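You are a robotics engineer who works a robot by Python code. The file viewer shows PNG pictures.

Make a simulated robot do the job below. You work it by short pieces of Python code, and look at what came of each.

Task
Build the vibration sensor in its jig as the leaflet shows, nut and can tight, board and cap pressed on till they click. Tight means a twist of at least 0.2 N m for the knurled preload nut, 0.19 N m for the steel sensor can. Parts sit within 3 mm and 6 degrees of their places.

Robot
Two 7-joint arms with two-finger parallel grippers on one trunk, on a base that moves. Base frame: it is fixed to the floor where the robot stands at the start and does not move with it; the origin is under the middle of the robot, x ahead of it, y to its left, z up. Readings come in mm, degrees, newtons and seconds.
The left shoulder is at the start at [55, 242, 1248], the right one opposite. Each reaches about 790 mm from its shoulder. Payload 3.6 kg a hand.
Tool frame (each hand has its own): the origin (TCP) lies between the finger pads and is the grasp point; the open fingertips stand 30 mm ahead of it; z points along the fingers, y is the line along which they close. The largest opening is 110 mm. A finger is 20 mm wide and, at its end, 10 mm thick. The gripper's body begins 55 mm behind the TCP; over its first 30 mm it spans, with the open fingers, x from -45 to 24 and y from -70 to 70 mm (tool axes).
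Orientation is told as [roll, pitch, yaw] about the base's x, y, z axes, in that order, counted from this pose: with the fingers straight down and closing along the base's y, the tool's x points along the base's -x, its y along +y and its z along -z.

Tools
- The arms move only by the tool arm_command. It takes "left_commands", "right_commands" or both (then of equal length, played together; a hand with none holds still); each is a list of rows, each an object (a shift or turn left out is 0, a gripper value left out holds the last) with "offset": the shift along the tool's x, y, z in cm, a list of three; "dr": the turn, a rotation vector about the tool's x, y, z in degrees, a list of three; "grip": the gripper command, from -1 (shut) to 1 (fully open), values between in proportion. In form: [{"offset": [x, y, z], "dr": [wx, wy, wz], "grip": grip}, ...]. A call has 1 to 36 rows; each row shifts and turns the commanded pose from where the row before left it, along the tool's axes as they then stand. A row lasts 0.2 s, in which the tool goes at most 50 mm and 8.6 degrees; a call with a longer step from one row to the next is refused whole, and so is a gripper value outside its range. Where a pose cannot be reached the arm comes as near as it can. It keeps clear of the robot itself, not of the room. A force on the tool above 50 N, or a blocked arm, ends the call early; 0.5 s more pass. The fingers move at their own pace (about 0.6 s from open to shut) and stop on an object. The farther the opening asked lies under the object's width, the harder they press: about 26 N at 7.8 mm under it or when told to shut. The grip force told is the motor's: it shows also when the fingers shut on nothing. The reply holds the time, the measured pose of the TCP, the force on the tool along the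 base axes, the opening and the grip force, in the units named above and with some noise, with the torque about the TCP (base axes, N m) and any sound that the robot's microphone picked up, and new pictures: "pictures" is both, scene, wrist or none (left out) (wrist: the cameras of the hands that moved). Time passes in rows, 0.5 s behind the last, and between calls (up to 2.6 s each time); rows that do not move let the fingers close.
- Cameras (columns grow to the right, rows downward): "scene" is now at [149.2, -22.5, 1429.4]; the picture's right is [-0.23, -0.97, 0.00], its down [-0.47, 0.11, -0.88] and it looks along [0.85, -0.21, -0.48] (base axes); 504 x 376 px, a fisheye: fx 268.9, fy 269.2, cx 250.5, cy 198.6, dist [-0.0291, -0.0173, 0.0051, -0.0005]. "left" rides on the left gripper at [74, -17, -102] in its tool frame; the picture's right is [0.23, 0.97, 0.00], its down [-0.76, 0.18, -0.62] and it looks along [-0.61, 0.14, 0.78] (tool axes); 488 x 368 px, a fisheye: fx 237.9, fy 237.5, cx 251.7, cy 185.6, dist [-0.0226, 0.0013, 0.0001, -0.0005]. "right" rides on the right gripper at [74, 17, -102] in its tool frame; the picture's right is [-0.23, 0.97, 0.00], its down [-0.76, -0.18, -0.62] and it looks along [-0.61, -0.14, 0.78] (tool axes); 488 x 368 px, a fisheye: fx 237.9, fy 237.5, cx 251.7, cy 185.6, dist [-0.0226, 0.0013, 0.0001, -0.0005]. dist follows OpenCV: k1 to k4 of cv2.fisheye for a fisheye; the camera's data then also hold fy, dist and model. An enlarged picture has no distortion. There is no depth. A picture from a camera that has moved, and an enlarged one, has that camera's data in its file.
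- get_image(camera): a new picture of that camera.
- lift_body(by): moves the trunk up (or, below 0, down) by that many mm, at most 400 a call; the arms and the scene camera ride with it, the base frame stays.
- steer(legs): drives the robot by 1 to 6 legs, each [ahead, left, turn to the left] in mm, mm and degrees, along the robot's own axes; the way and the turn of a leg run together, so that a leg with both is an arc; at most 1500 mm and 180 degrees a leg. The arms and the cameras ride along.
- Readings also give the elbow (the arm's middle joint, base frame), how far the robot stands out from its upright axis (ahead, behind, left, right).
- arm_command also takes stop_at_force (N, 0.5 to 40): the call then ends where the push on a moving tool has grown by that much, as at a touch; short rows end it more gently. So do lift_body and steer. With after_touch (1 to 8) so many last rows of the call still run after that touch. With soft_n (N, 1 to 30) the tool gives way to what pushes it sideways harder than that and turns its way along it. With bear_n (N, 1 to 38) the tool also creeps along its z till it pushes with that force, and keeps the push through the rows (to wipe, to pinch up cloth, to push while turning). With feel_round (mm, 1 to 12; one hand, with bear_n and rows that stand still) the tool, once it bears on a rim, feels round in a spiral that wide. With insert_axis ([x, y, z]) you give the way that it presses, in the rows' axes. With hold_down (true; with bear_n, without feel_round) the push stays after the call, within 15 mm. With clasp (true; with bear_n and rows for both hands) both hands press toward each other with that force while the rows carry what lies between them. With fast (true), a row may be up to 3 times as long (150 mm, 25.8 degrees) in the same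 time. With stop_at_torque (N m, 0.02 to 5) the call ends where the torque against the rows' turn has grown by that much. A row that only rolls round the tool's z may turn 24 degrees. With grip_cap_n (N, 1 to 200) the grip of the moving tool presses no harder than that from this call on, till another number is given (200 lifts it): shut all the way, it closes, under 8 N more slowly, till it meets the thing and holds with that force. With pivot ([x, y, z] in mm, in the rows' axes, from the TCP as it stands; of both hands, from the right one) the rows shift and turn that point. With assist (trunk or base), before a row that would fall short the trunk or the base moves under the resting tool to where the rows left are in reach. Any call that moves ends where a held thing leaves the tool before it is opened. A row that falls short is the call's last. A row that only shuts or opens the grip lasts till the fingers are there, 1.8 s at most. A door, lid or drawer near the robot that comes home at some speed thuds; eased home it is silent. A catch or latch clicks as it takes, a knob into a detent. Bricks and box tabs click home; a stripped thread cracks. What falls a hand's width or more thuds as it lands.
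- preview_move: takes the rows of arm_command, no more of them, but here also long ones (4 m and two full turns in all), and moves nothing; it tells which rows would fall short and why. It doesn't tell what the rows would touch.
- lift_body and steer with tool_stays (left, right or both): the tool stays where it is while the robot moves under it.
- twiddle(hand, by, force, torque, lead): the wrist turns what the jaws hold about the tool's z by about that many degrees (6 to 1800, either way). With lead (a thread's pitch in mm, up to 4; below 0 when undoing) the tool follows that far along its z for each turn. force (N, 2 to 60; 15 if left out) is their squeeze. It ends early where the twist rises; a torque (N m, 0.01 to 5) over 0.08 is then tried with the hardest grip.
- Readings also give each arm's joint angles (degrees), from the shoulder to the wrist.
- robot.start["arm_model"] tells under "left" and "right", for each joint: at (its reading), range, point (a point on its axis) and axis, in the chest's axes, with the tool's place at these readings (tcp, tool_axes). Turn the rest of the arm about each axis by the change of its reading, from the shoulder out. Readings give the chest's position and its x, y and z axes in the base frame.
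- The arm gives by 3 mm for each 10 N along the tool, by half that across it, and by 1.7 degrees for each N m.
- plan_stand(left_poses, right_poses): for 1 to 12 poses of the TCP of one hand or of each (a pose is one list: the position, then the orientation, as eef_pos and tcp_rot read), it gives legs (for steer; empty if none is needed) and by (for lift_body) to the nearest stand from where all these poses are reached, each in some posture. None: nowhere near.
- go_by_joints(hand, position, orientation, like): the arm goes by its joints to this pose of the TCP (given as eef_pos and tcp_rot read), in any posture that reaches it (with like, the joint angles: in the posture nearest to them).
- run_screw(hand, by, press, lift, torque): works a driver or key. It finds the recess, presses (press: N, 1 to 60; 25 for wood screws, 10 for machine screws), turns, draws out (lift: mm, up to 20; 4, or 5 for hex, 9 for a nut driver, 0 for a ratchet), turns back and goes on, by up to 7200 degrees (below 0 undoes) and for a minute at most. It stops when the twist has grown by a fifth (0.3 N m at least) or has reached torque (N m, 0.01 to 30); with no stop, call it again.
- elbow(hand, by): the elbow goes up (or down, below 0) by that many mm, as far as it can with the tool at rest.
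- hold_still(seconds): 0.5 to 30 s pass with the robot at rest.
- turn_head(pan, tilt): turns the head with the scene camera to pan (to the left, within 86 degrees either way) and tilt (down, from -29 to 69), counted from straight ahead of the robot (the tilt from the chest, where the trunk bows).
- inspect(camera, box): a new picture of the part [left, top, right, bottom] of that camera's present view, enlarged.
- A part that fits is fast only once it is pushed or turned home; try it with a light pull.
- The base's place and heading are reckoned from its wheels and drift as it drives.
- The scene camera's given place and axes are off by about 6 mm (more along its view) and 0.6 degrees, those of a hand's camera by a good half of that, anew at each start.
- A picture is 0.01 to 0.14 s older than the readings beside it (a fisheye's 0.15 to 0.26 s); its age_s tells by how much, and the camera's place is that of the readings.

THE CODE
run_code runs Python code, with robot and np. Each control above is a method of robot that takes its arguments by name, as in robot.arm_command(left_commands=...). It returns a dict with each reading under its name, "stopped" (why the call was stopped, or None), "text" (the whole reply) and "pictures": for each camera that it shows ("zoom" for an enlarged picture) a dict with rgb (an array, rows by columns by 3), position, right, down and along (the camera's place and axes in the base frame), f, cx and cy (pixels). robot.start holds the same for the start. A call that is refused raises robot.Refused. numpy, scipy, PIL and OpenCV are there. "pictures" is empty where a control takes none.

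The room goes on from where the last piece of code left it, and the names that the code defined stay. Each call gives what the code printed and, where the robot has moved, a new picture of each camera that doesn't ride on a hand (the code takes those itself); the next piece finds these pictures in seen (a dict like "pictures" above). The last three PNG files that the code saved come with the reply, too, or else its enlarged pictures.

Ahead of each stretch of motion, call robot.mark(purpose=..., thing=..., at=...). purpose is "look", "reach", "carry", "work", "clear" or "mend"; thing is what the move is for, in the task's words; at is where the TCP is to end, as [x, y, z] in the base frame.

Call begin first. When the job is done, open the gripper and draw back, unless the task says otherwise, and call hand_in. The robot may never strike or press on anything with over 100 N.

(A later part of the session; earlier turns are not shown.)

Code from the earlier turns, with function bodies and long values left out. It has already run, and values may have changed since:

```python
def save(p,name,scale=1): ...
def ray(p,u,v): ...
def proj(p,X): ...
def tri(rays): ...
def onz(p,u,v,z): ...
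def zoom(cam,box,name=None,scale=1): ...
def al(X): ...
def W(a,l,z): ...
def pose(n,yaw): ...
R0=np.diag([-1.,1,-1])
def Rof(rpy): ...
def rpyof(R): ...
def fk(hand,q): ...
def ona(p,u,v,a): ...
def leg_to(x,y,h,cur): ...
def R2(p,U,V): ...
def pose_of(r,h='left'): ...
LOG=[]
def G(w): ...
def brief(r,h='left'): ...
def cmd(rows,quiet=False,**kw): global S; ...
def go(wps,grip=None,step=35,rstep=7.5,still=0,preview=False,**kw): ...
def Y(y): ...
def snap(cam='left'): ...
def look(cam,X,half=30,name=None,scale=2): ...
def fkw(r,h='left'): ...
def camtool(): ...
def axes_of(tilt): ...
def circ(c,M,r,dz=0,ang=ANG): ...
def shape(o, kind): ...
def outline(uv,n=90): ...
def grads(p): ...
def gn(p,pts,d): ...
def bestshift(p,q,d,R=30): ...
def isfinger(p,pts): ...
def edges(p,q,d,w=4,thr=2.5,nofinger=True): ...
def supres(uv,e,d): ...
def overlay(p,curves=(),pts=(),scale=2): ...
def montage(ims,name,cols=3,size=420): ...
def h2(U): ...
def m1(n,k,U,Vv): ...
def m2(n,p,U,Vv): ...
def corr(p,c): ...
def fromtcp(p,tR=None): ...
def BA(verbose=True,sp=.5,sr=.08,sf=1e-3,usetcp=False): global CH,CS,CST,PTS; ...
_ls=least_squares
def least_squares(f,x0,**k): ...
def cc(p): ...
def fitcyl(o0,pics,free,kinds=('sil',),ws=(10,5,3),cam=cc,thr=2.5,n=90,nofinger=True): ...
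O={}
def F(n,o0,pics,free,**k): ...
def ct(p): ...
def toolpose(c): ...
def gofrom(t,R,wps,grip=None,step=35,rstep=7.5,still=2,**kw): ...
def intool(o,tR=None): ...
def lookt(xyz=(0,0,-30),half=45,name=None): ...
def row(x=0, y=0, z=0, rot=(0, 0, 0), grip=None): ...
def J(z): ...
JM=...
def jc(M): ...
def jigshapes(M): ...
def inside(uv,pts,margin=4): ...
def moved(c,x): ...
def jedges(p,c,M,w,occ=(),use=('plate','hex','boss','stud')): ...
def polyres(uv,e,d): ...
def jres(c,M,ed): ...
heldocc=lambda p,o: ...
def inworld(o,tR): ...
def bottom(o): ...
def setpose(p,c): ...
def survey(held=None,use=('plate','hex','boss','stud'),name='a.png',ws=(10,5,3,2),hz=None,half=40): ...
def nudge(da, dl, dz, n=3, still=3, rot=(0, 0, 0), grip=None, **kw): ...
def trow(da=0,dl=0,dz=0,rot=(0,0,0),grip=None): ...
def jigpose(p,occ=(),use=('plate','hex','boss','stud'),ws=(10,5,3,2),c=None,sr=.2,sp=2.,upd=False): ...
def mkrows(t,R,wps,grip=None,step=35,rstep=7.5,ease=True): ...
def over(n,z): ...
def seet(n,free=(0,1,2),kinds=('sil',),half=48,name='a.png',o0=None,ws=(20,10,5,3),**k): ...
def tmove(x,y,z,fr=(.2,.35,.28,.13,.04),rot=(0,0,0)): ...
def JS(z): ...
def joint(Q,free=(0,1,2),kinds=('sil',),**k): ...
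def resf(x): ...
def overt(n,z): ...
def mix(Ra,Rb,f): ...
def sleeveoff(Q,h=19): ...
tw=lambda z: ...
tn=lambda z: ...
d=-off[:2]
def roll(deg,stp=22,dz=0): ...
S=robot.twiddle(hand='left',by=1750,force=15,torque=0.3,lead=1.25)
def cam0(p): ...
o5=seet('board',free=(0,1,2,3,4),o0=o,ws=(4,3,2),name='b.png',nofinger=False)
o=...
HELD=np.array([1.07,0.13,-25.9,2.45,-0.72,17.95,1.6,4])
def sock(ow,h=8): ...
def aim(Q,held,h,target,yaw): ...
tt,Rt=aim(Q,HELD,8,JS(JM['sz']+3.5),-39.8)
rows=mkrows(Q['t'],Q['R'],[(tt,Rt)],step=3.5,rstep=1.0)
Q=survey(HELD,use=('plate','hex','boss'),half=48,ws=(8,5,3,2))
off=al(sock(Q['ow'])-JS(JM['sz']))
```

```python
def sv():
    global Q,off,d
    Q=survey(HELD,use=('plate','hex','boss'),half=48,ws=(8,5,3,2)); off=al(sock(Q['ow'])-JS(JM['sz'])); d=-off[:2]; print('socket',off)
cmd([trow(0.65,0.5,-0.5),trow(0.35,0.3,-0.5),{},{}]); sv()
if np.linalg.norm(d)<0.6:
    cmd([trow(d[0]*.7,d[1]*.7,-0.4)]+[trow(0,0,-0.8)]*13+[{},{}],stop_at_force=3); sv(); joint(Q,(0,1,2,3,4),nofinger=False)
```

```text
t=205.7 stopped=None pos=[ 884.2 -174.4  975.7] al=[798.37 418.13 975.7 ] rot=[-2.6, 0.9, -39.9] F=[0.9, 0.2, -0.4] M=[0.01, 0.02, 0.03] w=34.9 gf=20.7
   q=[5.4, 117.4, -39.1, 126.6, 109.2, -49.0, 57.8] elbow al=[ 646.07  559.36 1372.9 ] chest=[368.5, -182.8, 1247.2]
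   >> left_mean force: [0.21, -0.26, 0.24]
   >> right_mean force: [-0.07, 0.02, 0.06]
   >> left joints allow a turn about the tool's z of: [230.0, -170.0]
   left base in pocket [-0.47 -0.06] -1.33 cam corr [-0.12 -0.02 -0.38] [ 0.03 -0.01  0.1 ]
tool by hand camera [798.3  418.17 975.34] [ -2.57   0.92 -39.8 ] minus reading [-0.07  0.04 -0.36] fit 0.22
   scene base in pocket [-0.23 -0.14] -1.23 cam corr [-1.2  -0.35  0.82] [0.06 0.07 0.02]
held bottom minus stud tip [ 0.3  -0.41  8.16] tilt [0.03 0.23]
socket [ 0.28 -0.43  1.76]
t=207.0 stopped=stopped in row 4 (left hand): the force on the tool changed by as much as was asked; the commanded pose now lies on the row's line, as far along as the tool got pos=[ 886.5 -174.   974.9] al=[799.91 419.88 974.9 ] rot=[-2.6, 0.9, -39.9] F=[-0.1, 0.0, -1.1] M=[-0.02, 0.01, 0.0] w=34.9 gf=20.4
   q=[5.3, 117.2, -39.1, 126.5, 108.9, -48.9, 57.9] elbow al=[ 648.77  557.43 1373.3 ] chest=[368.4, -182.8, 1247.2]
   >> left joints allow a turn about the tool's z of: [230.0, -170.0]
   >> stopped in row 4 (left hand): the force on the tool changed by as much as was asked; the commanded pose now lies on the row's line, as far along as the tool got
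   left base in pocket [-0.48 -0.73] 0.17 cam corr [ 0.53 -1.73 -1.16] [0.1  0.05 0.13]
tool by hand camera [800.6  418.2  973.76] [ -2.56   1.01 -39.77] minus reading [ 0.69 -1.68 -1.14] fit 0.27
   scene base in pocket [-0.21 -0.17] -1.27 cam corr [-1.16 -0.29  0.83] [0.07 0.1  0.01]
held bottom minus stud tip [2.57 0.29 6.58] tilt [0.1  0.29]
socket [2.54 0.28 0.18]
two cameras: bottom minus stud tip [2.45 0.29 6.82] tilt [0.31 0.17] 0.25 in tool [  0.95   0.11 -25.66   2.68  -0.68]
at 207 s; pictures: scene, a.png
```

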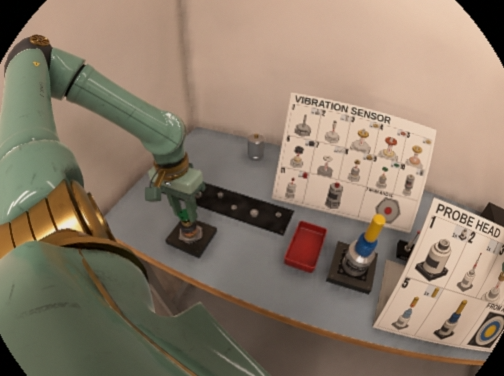

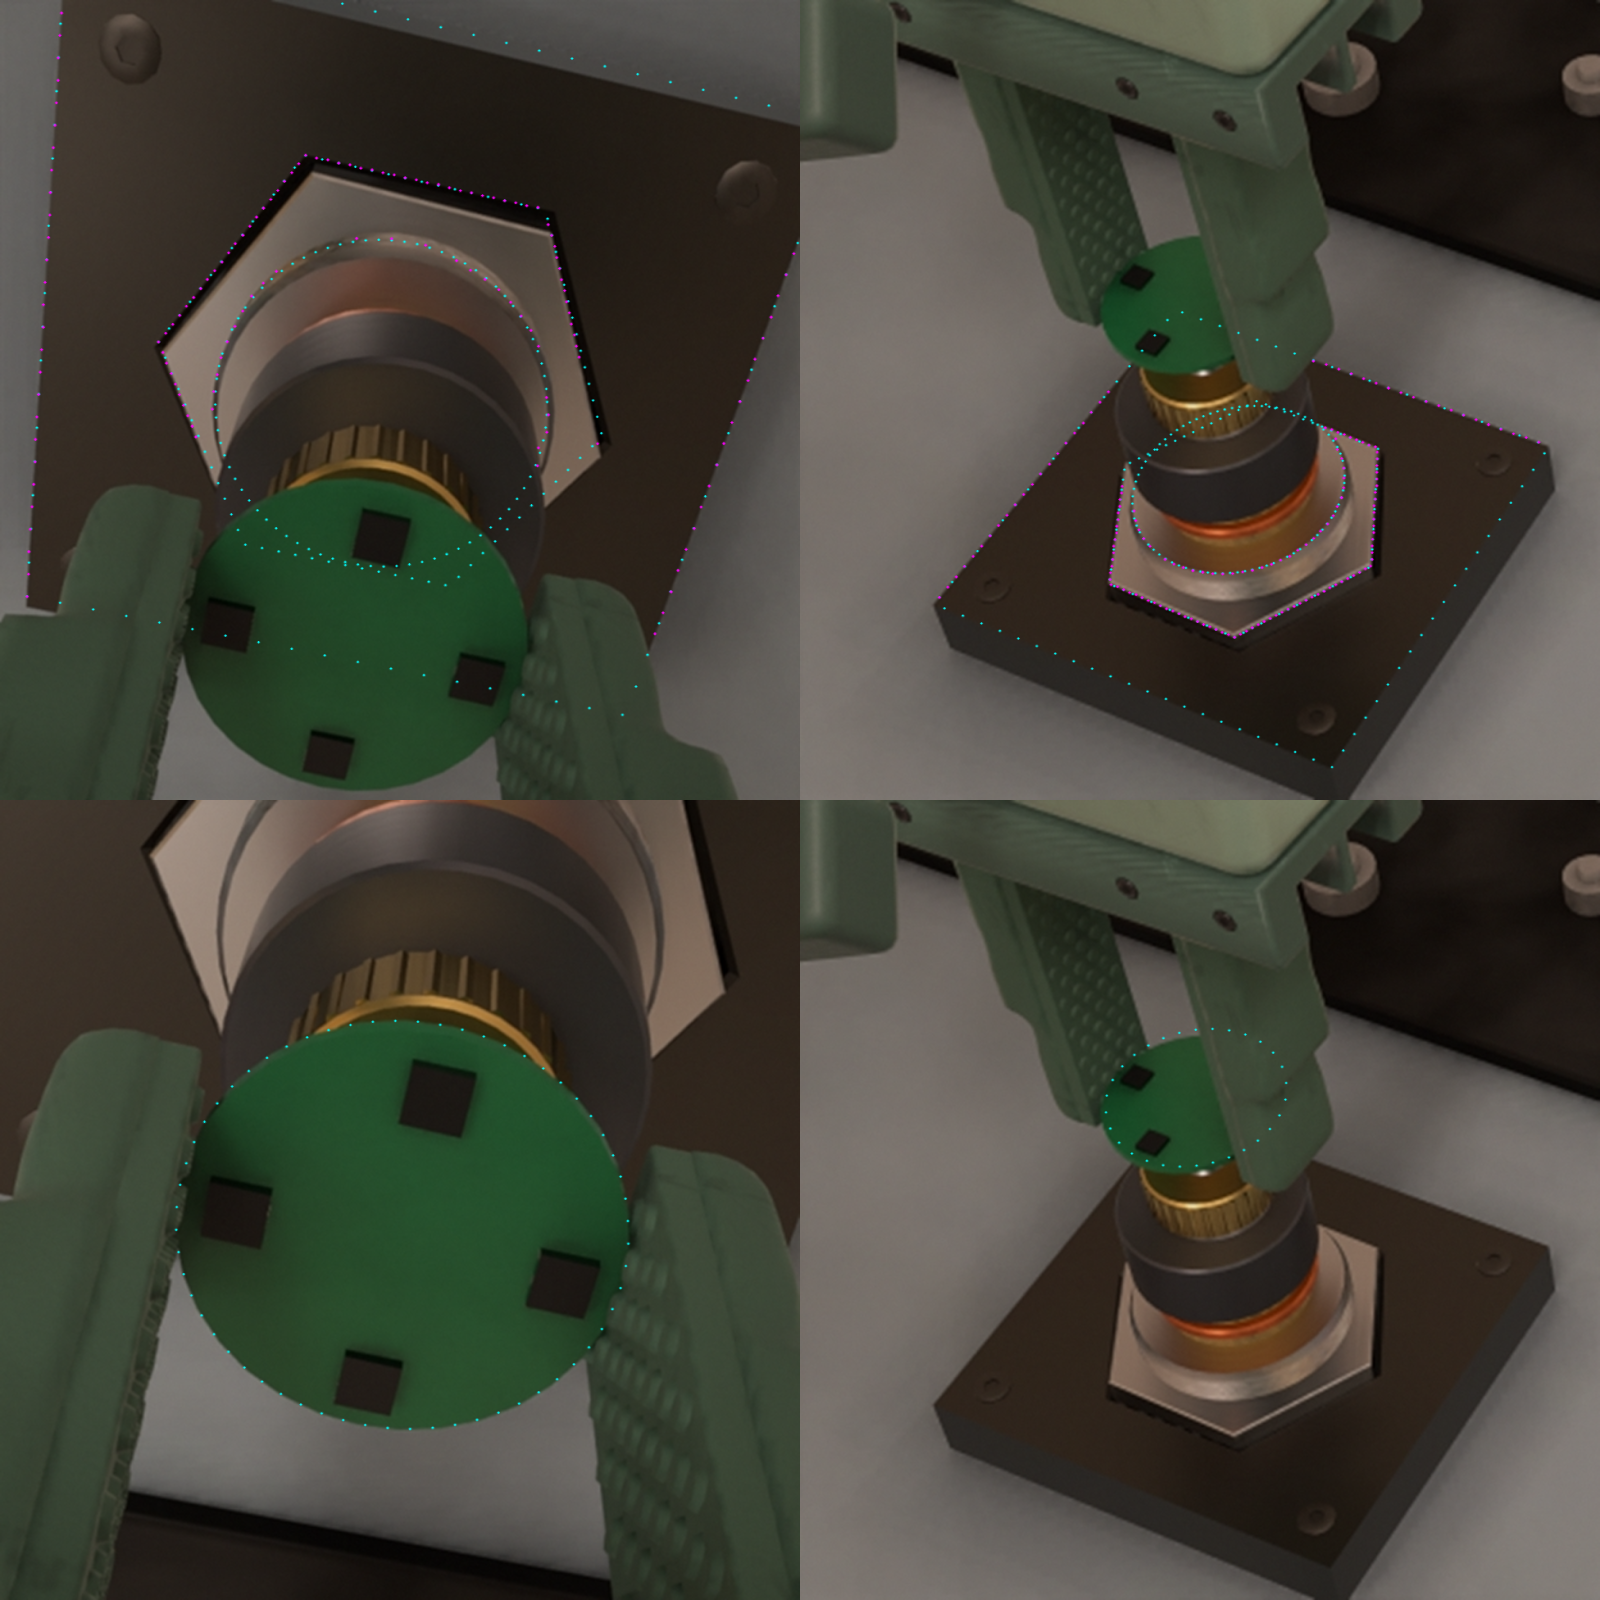

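```python
JM['hx'],JM['hy']=W(-0.35,-0.07,0)[:2]; JM['hyaw']=-1.3
_jigpose=jigpose
def jigpose(p,occ=(),use=('plate','hex','boss','stud'),ws=(10,5,3,2),c=None,R=24,**k):
    c=cam0(p) if c is None else c; sh=jigshapes(JM); qs=[];ds=[]
    for kk in ('plate','hex'):
        q,d=outline(proj(c,sh[kk]),120); qs.append(q); ds.append(d)
    q=np.vstack(qs); d=np.vstack(ds); ok=np.ones(len(q),bool)
    for uv in occ: ok&=~inside(uv,q)
    g=np.arange(-R,R+1,1.); shf=np.stack(np.meshgrid(g,g),-1).reshape(-1,2)
    s_=shf[np.argmax(np.minimum(gn(p,q[ok][None]+shf[:,None],d[ok][None]),40).sum(1))]
    dep=(J(877)-c['position'])@c['along']; c=dict(c); c['position']=c['position']-(s_[0]*c['right']+s_[1]*c['down'])*dep/c['f']
    return _jigpose(p,occ,use,(4,3,2,2),c,**k)
sv(); joint(Q,(0,1,2,3,4),nofinger=False)
o2,e,ims=fitcyl([*jc(JM),929.86,0,0,13.02,9.6,4.36],[Q['zh'],Q['zs']],[0,1],('top',),ws=(3,2)); print('nut top edge',al(o2[:3]-JS(0)),e)
```

```text
left base in pocket [-0.34 -0.07] -1.32 cam corr [-0.06  0.07 -0.02] [0.03 0.04 0.11]
tool by hand camera [798.6  418.27 973.68] [ -2.61   0.95 -39.79] minus reading [-1.31 -1.61 -1.22] fit 0.22
   scene base in pocket [-0.23 -0.1 ] -1.28 cam corr [-0.53 -0.62  0.8 ] [0.05 0.07 0.03]
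held bottom minus stud tip [ 0.45 -0.32  6.5 ] tilt [0.03 0.28]
socket [ 0.43 -0.34  0.1 ]
two cameras: bottom minus stud tip [ 0.22 -0.33  6.99] tilt [0.53 0.43] 0.26 in tool [  0.84   0.09 -25.42   2.74  -0.27]
nut top edge [  0.01   0.19 929.86] 0.1967935462956163
at 207 s; pictures: a.png
```

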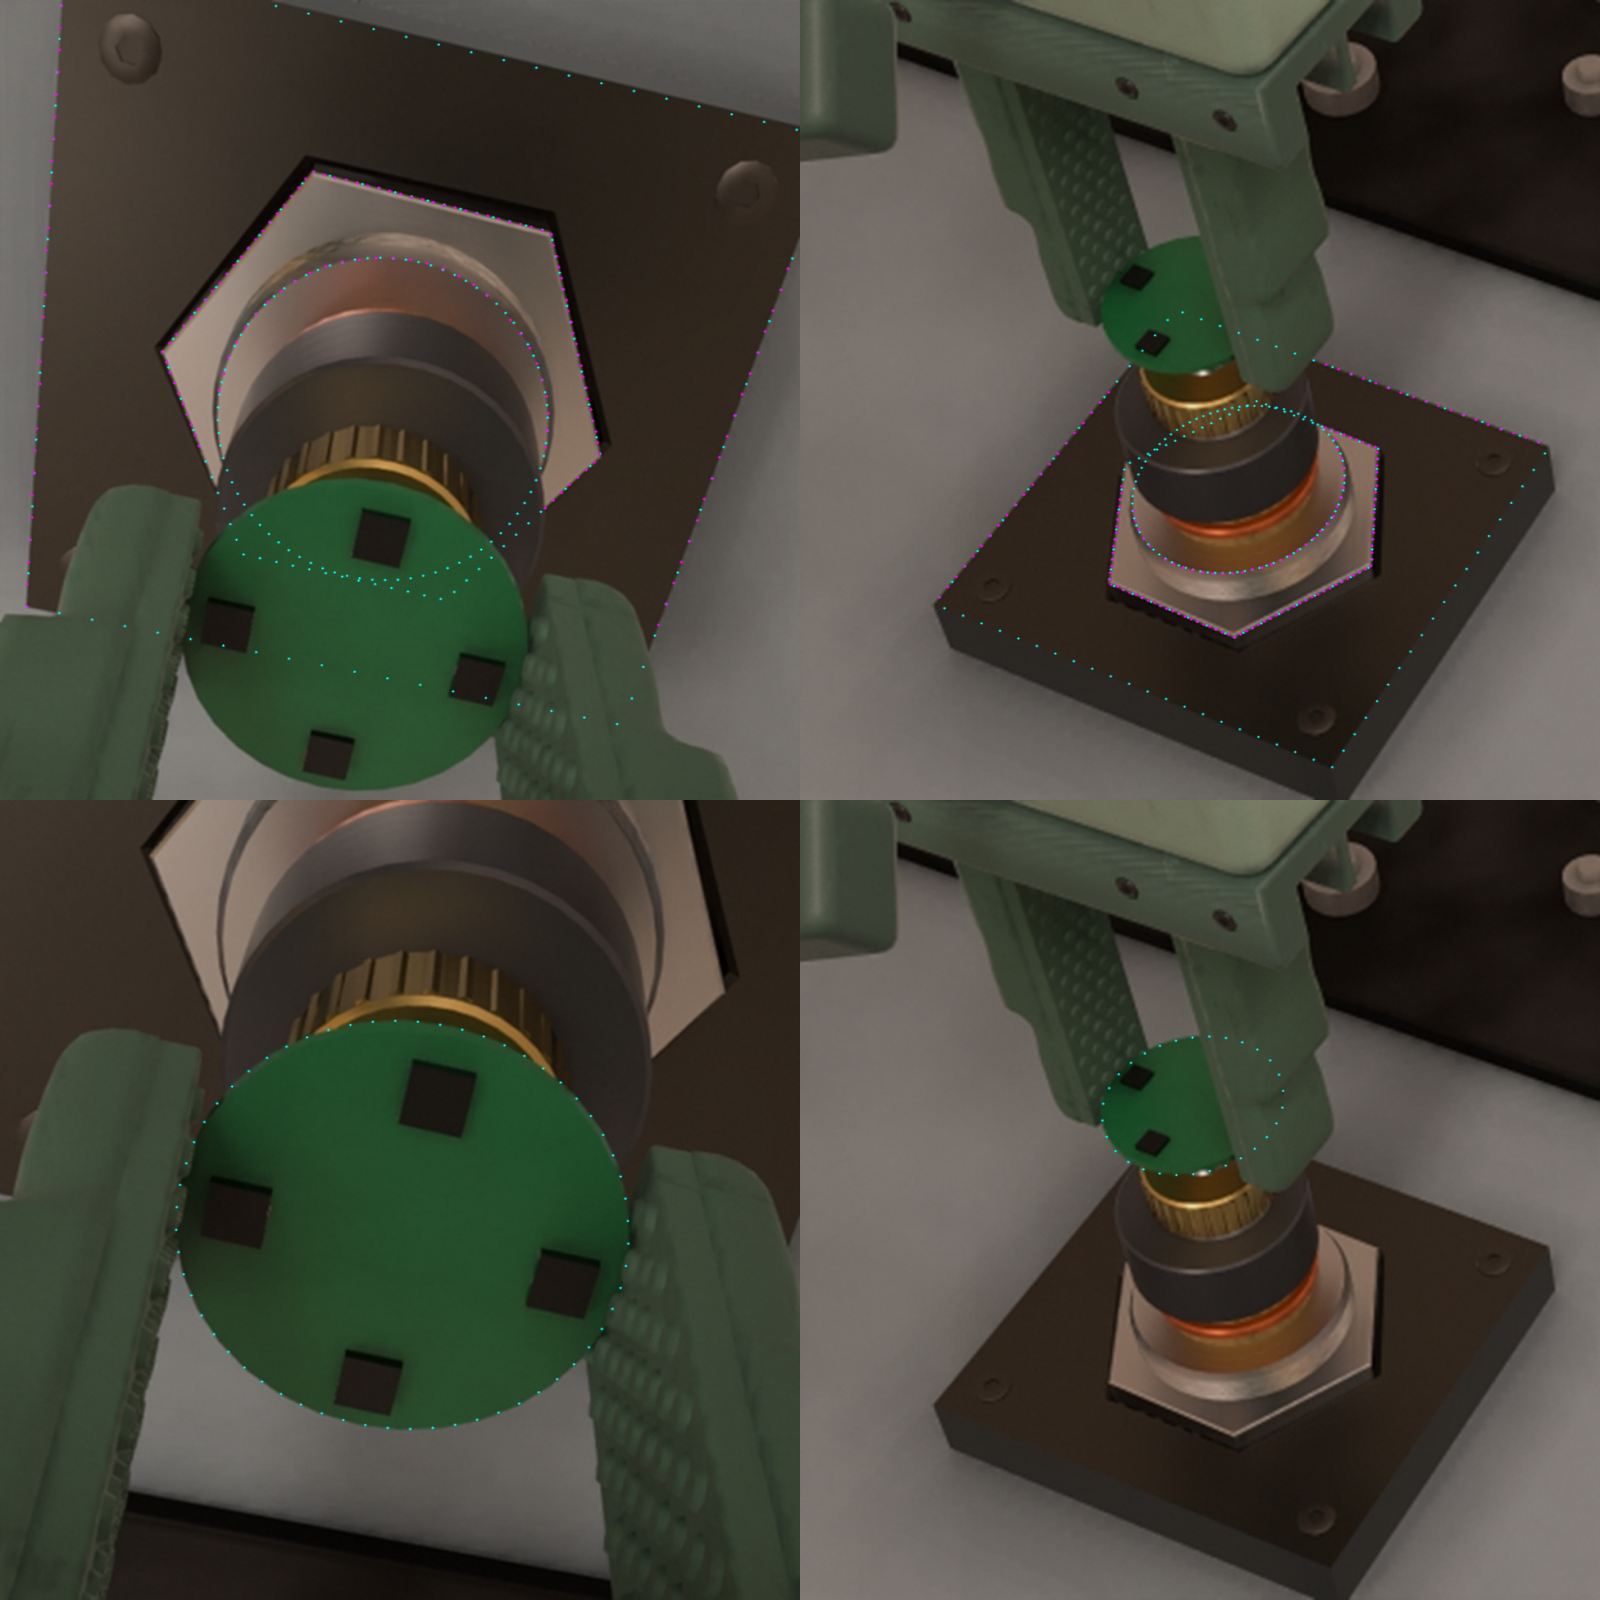

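```python
HELD[:5]=[0.97,0.12,-25.7,2.55,-0.55]
cmd([trow(-0.35,0.45,0.1),{},{}]+[trow(0,0,-0.7)]*12+[{},{}],stop_at_force=3.5); sv(); joint(Q,(0,1,2,3,4),nofinger=False);
```

```text
t=210.6 stopped=stopped in row 15 (left hand): the force on the tool changed by as much as was asked; the commanded pose now lies on the row's line, as far along as the tool got pos=[ 883.1 -173.7  966.6] al=[797.07 417.98 966.6 ] rot=[-2.6, 0.8, -39.9] F=[1.9, 1.4, -1.1] M=[-0.02, -0.03, 0.0] w=34.9 gf=20.4
   q=[4.5, 116.4, -39.2, 126.3, 107.3, -48.4, 58.6] elbow al=[ 651.39  559.92 1369.3 ] chest=[368.8, -182.6, 1247.2]
   >> left joints allow a turn about the tool's z of: [230.0, -170.0]
   >> heard: snap
   >> stopped in row 15 (left hand): the force on the tool changed by as much as was asked; the commanded pose now lies on the row's line, as far along as the tool got
   left base in pocket [-0.29 -0.14] -1.18 cam corr [-0.16 -0.04  0.09] [0.01 0.07 0.11]
tool by hand camera [798.19 418.61 967.66] [ -2.64   0.86 -39.79] minus reading [1.12 0.63 1.06] fit 0.24
   scene base in pocket [-0.29 -0.15] -0.96 cam corr [-0.59 -0.36  0.69] [0.05 0.09 0.01]
held bottom minus stud tip [-0.06  0.08  0.68] tilt [0.13 0.29]
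socket [-0.09  0.07 -5.72]
two cameras: bottom minus stud tip [-0.01  0.09  0.66] tilt [-0.21 -0.34] 0.25 in tool [  1.     0.13 -25.72   2.69  -1.26]
at 211 s; pictures: scene, a.png
```

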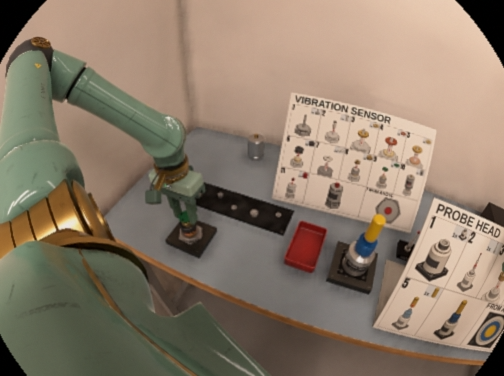

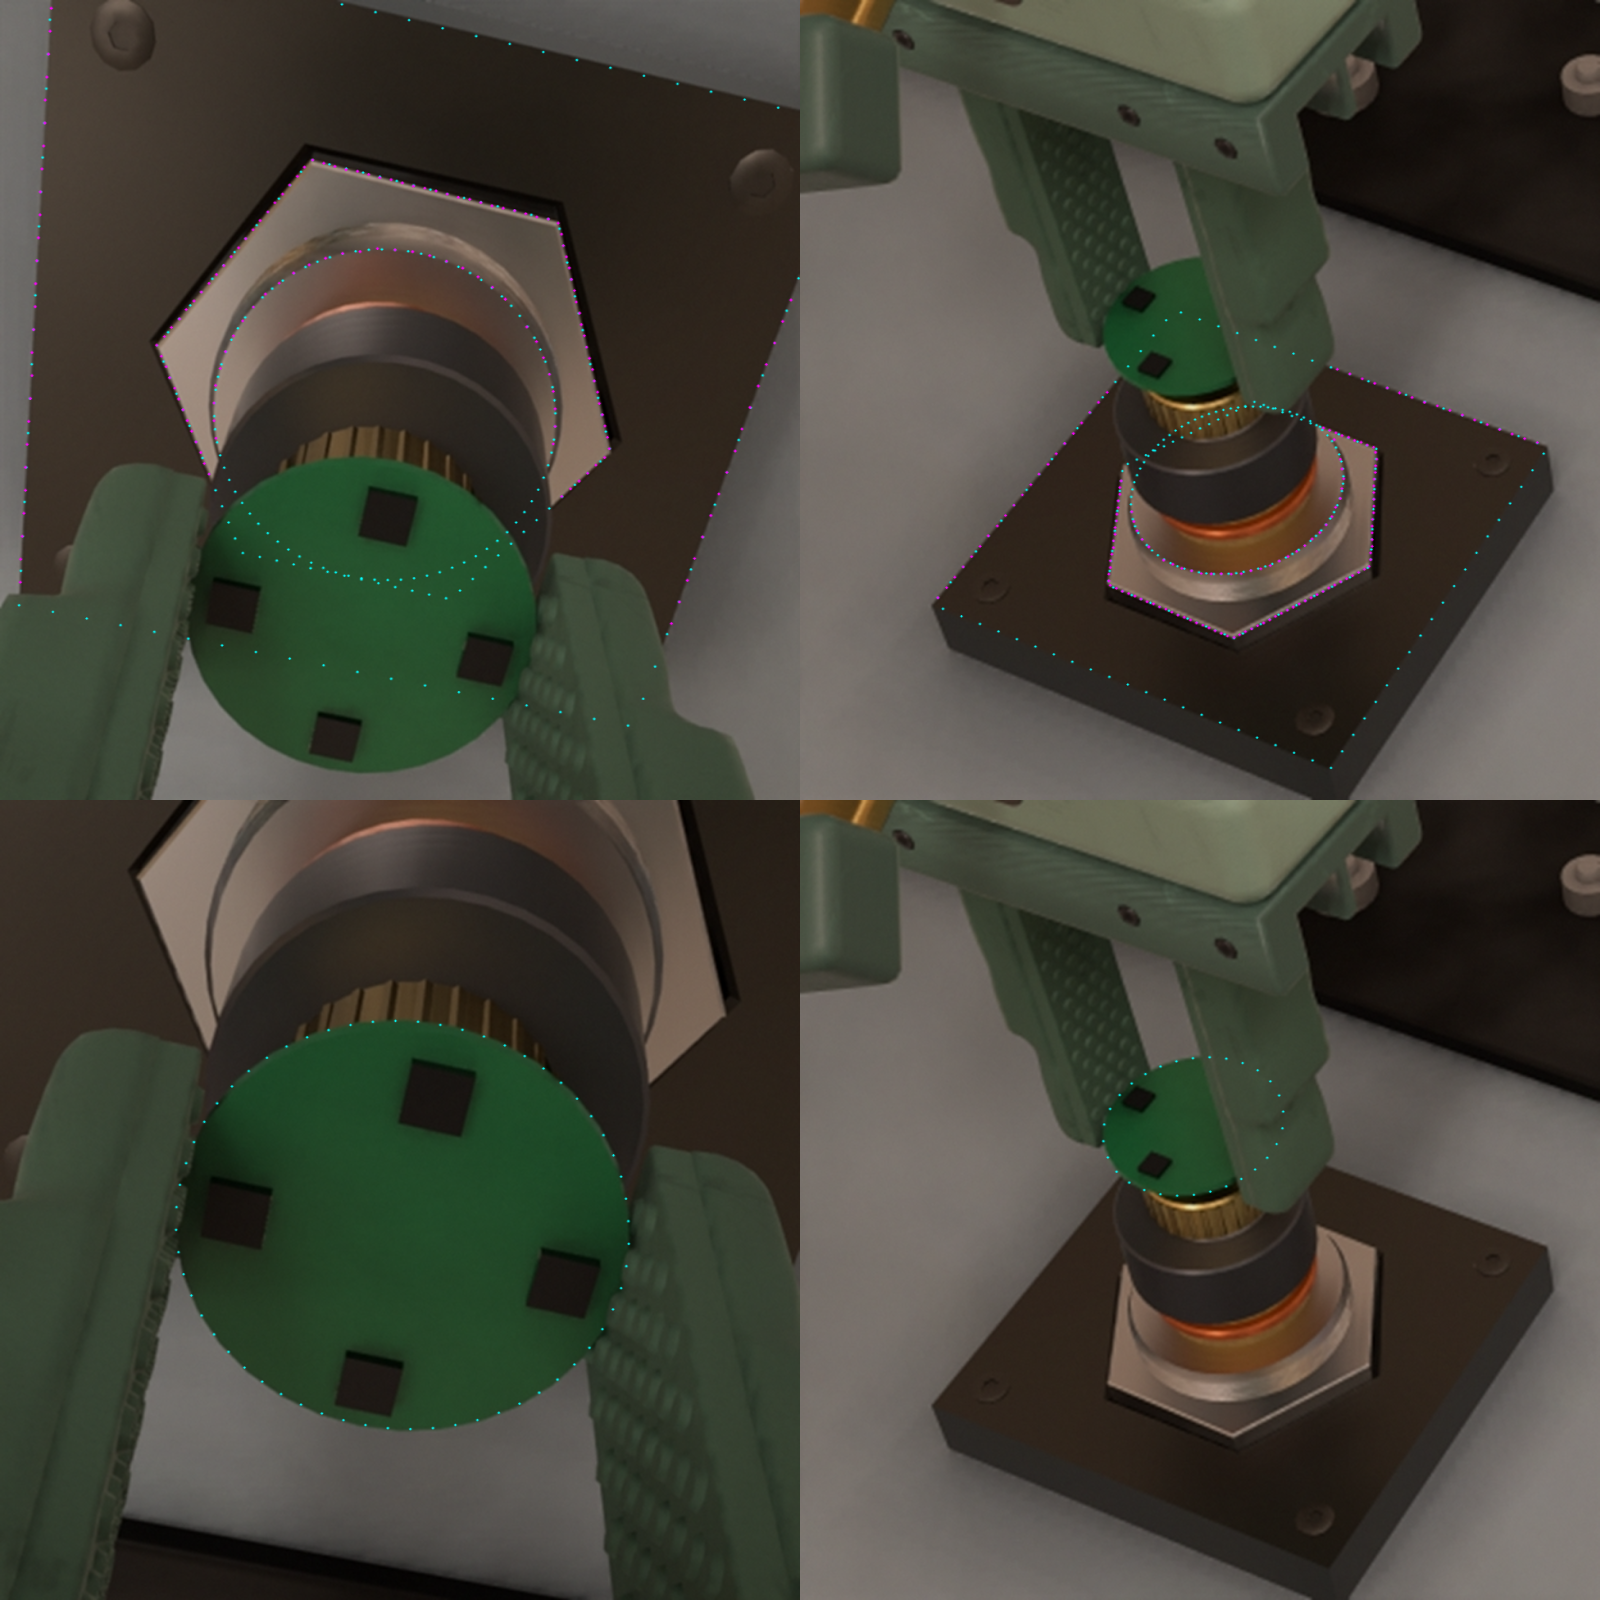

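```python
robot.mark(purpose="work", thing="board", at=[883.1,-173.7,965.5])
z0_=look('scene',J(915),30)
print([ (l_['time_s'],l_['left_force']) for l_ in LOG[-5:]])
cmd([trow(dz=-0.5) for _ in range(6)]+[{},{},{}],stop_at_force=7)
z1_=look('scene',J(915),30)
montage([overlay(z0_),overlay(z1_)],'a.png',2,800)
```

```text
[(202.7, [0.3, 0.1, -1.0]), (204.8, [0.2, -0.2, 0.3]), (205.7, [0.9, 0.2, -0.4]), (207.0, [-0.1, 0.0, -1.1]), (210.6, [1.9, 1.4, -1.1])]
t=212.2 stopped=stopped in row 6 (left hand): the force on the tool changed by as much as was asked; the commanded pose now lies on the row's line, as far along as the tool got pos=[ 883.1 -173.7  966.5] al=[797.07 417.98 966.5 ] rot=[-2.6, 0.8, -39.9] F=[2.5, 1.2, 2.4] M=[-0.06, 0.0, -0.01] w=34.9 gf=20.4
   q=[4.5, 116.4, -39.2, 126.3, 107.3, -48.4, 58.6] elbow al=[ 651.39  559.92 1369.3 ] chest=[368.7, -182.6, 1247.2]
   >> left joints allow a turn about the tool's z of: [230.0, -170.0]
   >> stopped in row 6 (left hand): the force on the tool changed by as much as was asked; the commanded pose now lies on the row's line, as far along as the tool got
at 212 s; pictures: scene, a.png
```

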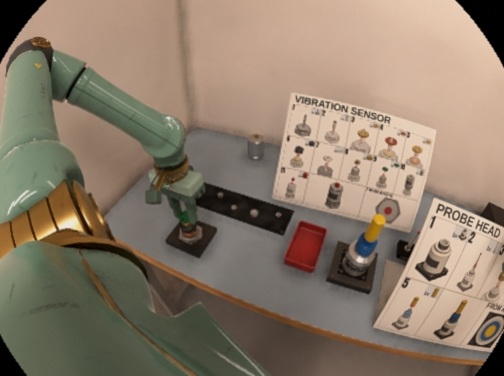

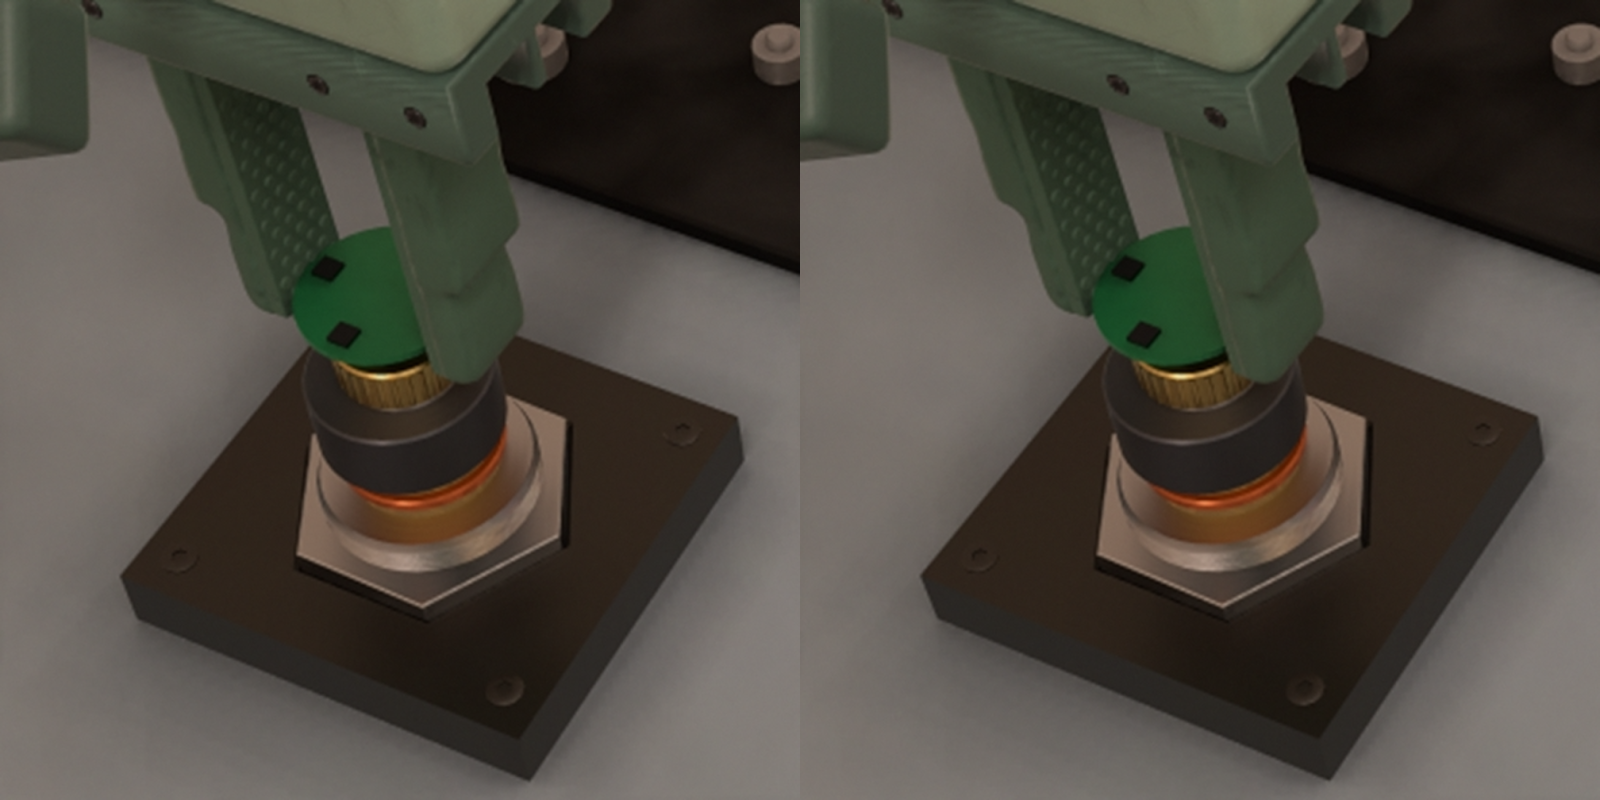

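```python
robot.mark(purpose="work", thing="board", at=[883.1,-173.7,968.5])
cmd([trow(dz=0.5) for _ in range(4)]+[{},{},{}],stop_at_force=7)
z2_=look('scene',J(915),30)
d_=np.clip(128+3*(z2_['rgb'].astype(int)-z1_['rgb'].astype(int)),0,255).astype(np.uint8)
montage([overlay(z2_),d_],'a.png',2,800)
```

```text
t=213.8 stopped=None pos=[ 883.1 -173.6  966.6] al=[797.01 418.06 966.6 ] rot=[-2.7, 0.9, -39.9] F=[1.2, 0.6, -5.8] M=[-0.05, -0.01, 0.01] w=34.9 gf=20.4
   q=[4.5, 116.4, -39.2, 126.3, 107.3, -48.4, 58.6] elbow al=[ 651.39  559.92 1369.3 ] chest=[369.1, -182.7, 1247.2]
   >> left_mean force: [1.46, 0.25, -4.88]
   >> right_mean force: [-0.05, 0.24, 0.27]
   >> left joints allow a turn about the tool's z of: [230.0, -170.0]
at 214 s; pictures: scene, a.png
```

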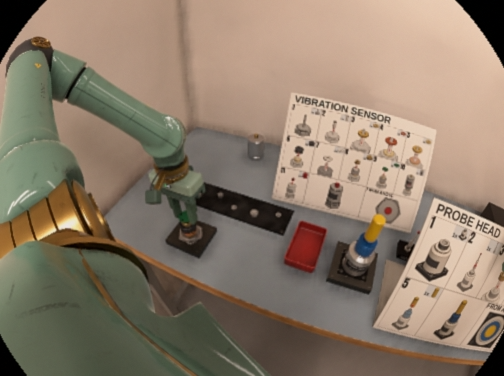

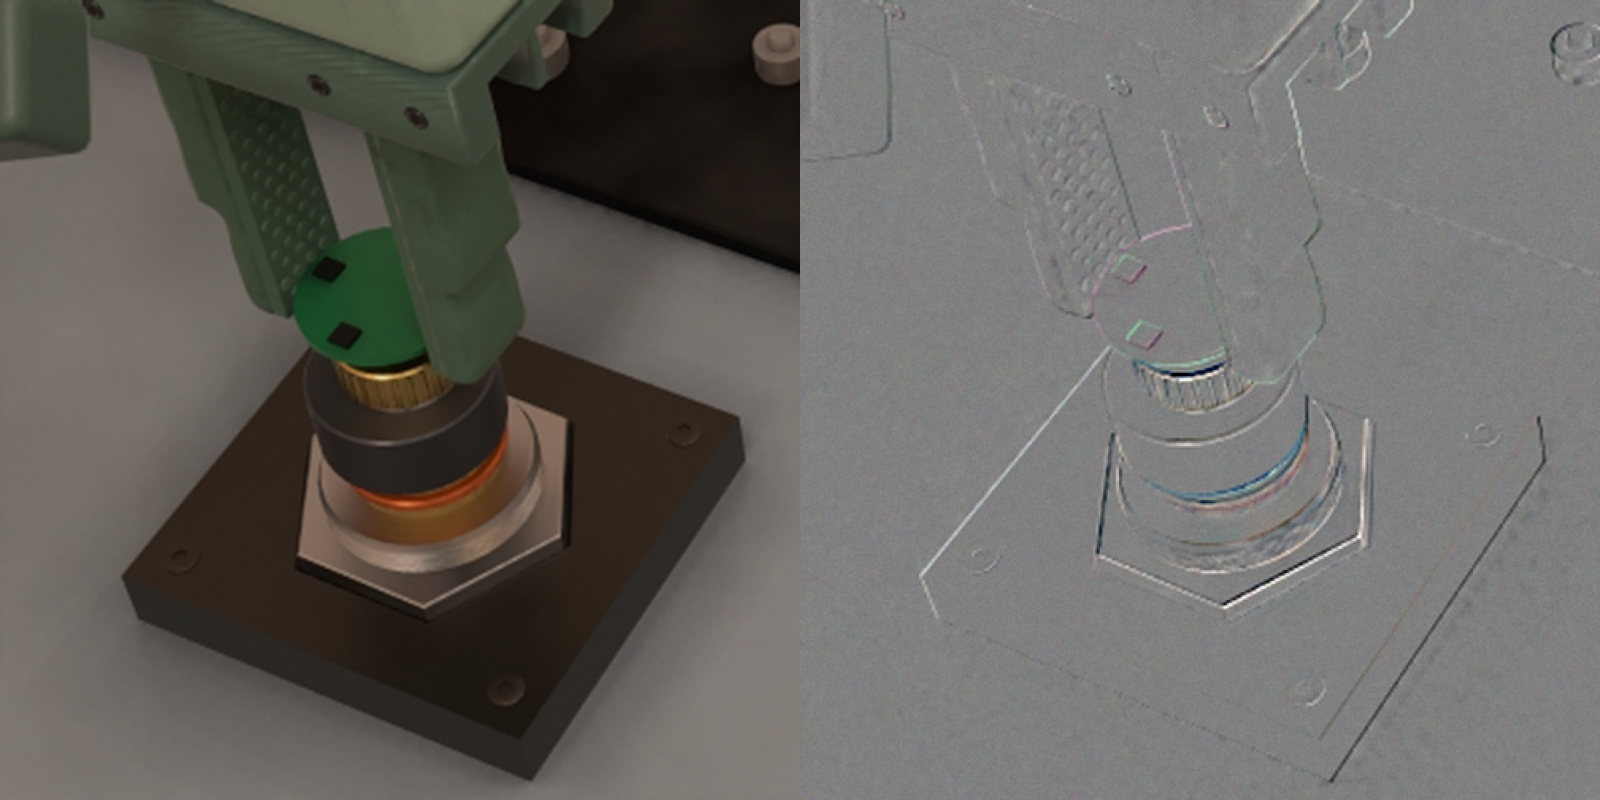

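```python
zc=look('scene',W(1190,418,900),32)
zl1=zoom('scene',[395,160,430,200]); zl2=zoom('scene',[272,165,312,205]); zl3=zoom('scene',[315,172,357,214])
montage([overlay(zc),zl1['rgb'],zl2['rgb'],zl3['rgb']],'a.png',2,750)
print(zc['rgb'].shape, zl1['rgb'].shape)
O['can']=np.r_[W(1190,418,930),0,0,26,70,6]
o,e,ims=fitcyl(O['can'],[zc],(0,1,5),ws=(30,15,8,4)); print(al(o[:3]),o,e); montage(ims,'b.png',1,700)
```

```text
(504, 504, 3) (504, 504, 3)
[1181.82  407.49  930.  ] [1176.37 -422.96  930.      0.      0.     26.8    70.      6.  ] 0.7290329856961364
at 214 s; pictures: a.png, b.png
```

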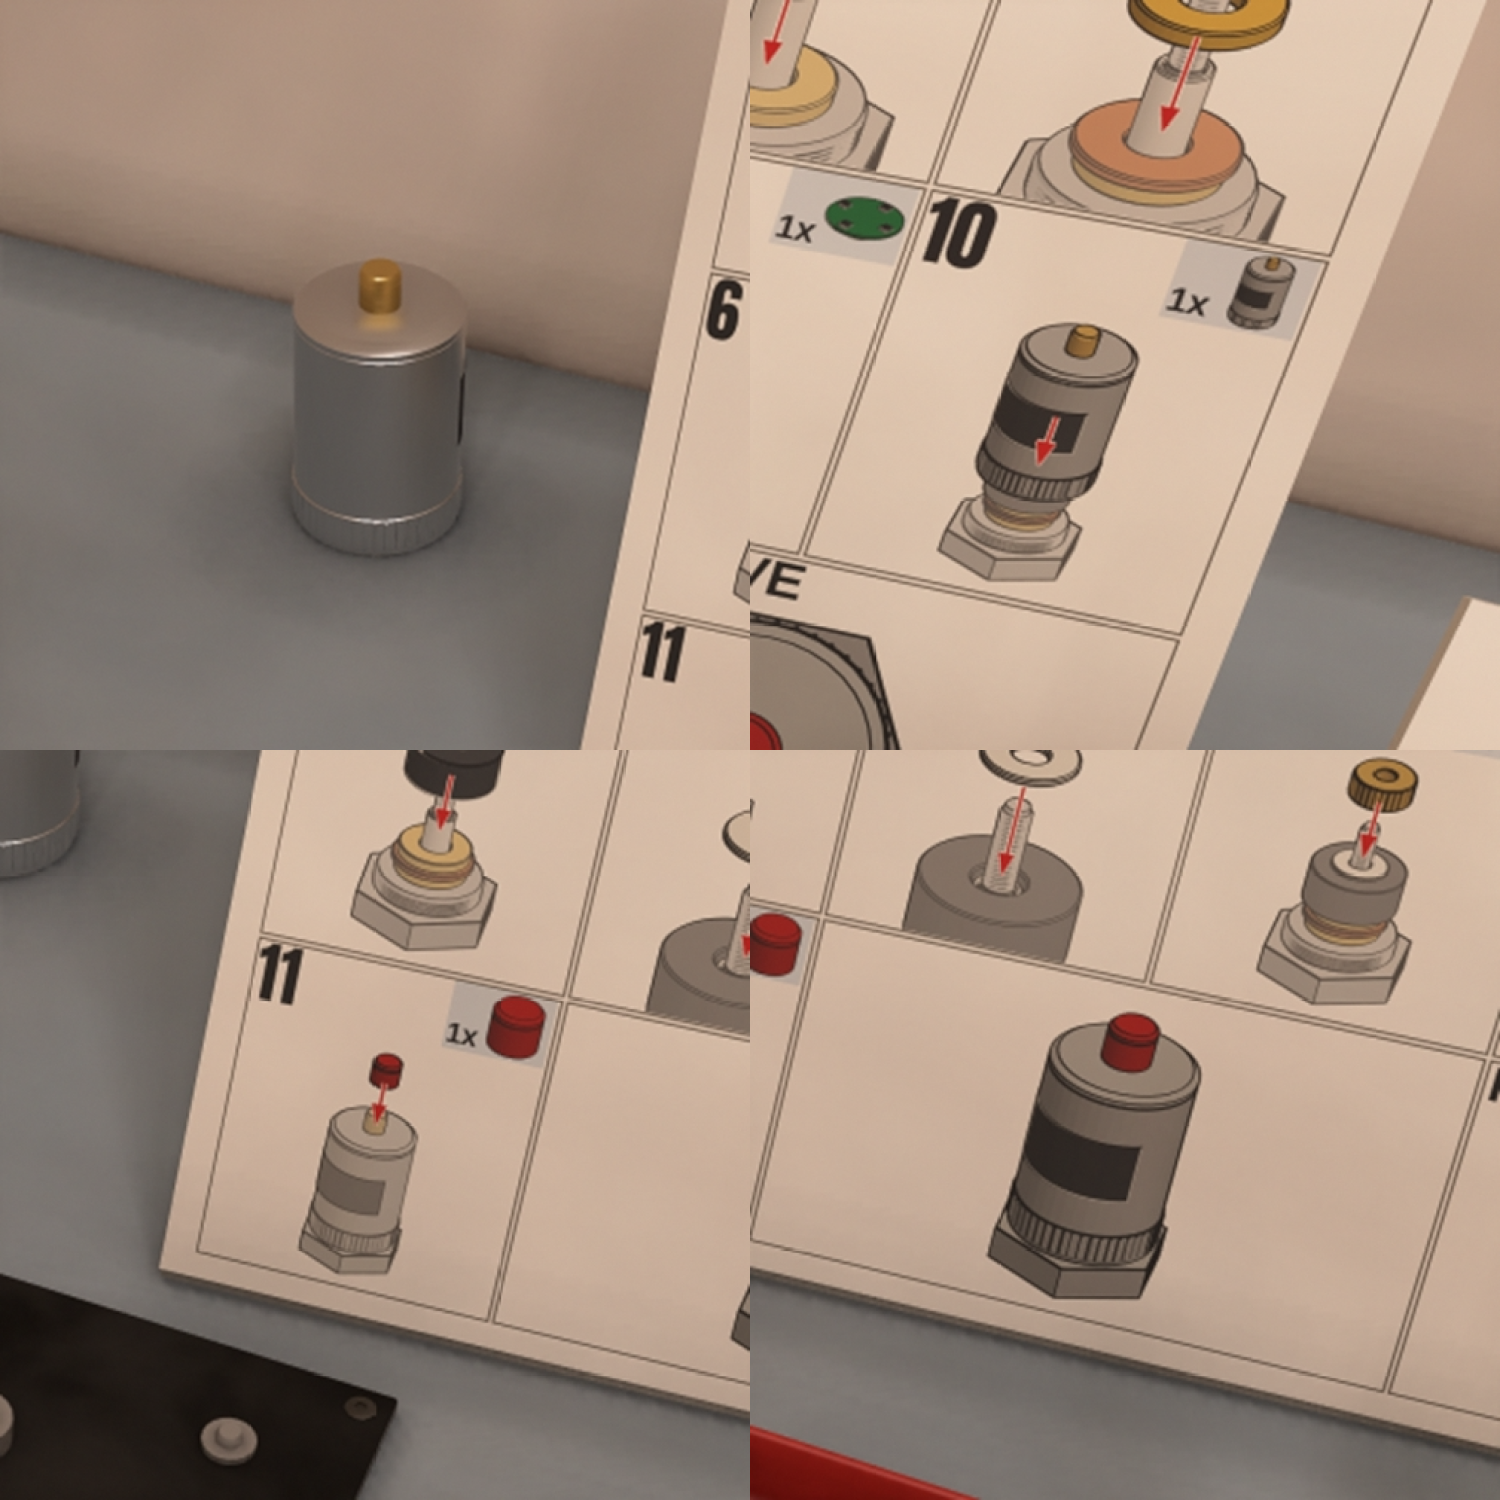

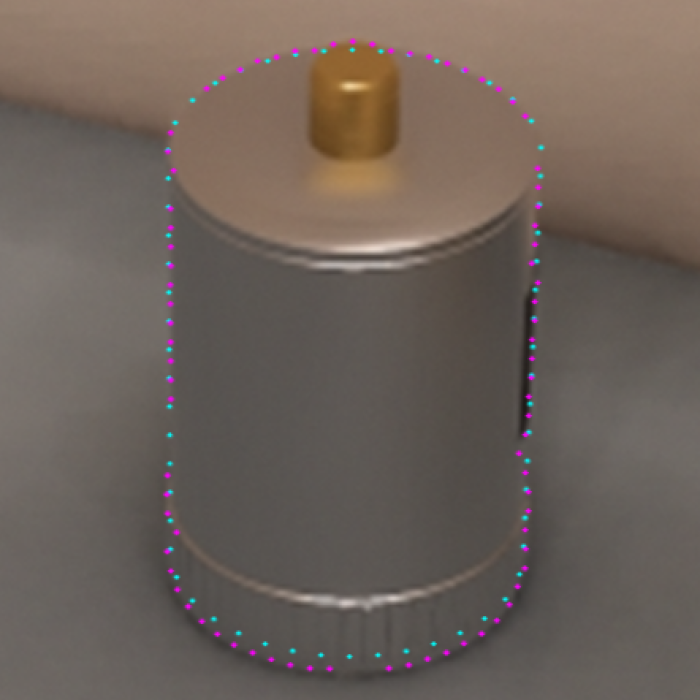

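```python
_,_,pts=fkw(S); print('shoulder',al(pts[1]),'elbow',al(pts[3]),'wrist',al(pts[5]))
cur=S['robot x, y, heading']
def ride(X,cur,new):
    X=np.array(X,float); return np.r_[new[:2],0]+Y(new[2]-cur[2])@(X-np.r_[cur[:2],0])
new=np.r_[W(422,175,0)[:2],-84]
for nm,X in (('shoulder',pts[1]),('ltcp',S['left_eef_pos']),('lelb',S['left_elbow']),('rtcp',S['right_eef_pos']),('relb',S['right_elbow'])): print(nm,al(ride(X,cur,new)))
print(leg_to(*new,cur))
r=robot.plan_stand(left_poses=[list(W(1178,405,935))+[0,0,-39],list(W(1178,405,1000))+[0,0,-39]]); print(r['text'])
# can model: x,y,z(bottom),tx,ty,rband,hband,r,H,rc,hc
def canparts(o):
    c=np.array(o[:3]); M=axes_of(o[3:5]); rb,hb,r,H,rc,hc=o[5:11]
    return dict(band=np.vstack([circ(c,M,rb,0.3),circ(c,M,rb,hb)]),body=np.vstack([circ(c,M,r,hb),circ(c,M,r,H-2),circ(c,M,r-.8,H)]),
                con=np.vstack([circ(c,M,rc,H),circ(c,M,rc,H+hc-.8),circ(c,M,rc-.8,H+hc)]))
def canfit(o0,pics,free,kinds=('band','body','con'),ws=(10,5,3),cam=cc,thr=2.0,nofinger=True):
    o=np.array(o0,float); cs=[cam(p) for p in pics]; free=list(free)
    for w in ws:
        ed=[]
        for p,c in zip(pics,cs):
            sh=canparts(o)
            for k in kinds:
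                q,d=outline(proj(c,sh[k]),dict(band=90,body=120,con=50)[k])
                if k=='band': ok=~inside(proj(c,sh['body']),q); q,d=q[ok],d[ok]
                if k=='body': ok=~inside(proj(c,sh['band']),q)&~inside(proj(c,sh['con']),q); q,d=q[ok],d[ok]
                if len(q)==0: continue
                e,d=edges(p,q,d,w,thr,nofinger)
                if len(e) and nofinger: ok=~isfinger(p,e+3*d); e,d=e[ok],d[ok]
                if len(e): ed.append((p,c,k,e,d))
        def res(x):
            oo=o.copy(); oo[free]=x; sh=canparts(oo)
            return np.concatenate([supres(proj(c,sh[k]),e,d) for p,c,k,e,d in ed])
        sol=_ls(res,o[free],loss='cauchy',f_scale=max(w/5,.5)); o[free]=sol.x
    sh=canparts(o)
    ims=[overlay(p,[outline(proj(c,sh[k]),50)[0] for k in sh],[e for pp,_,k,e,d in ed if pp is p]) for p,c in zip(pics,cs)]
    return o,float(np.median(np.abs(sol.fun))),ims
CAN,e,ims=canfit(np.r_[W(1178,405,860),0,0,27,12,26,74,6,12],[zc],(0,1,5,7,8,9,10),ws=(12,6,3,2)); print(al(CAN[:3]),CAN,e); montage(ims,'a.png',1,1000)
```

```text
shoulder [ 514.49  303.77 1245.35] elbow [ 650.21  558.71 1366.88] wrist [ 800.12  427.91 1156.69]
shoulder [  172.97   168.08 -1245.35]
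ltcp [ -80.95   -0.46 -966.6 ]
lelb [ -115.73   199.84 -1369.3 ]
rtcp [  536.4   -406.66 -1127.5 ]
relb [  737.69  -203.2  -1362.3 ]
[3.6907931114044565, 91.07754437839895, -22.0]
legs: [[150.0, 150.0, 0.0]]
by: 0.0
[1175.76  404.97  860.  ] [1170.07 -421.12  860.      0.      0.     26.94   12.     26.24   75.44    6.15    5.14] 0.37258507965896115
at 214 s; pictures: scene, a.png
```

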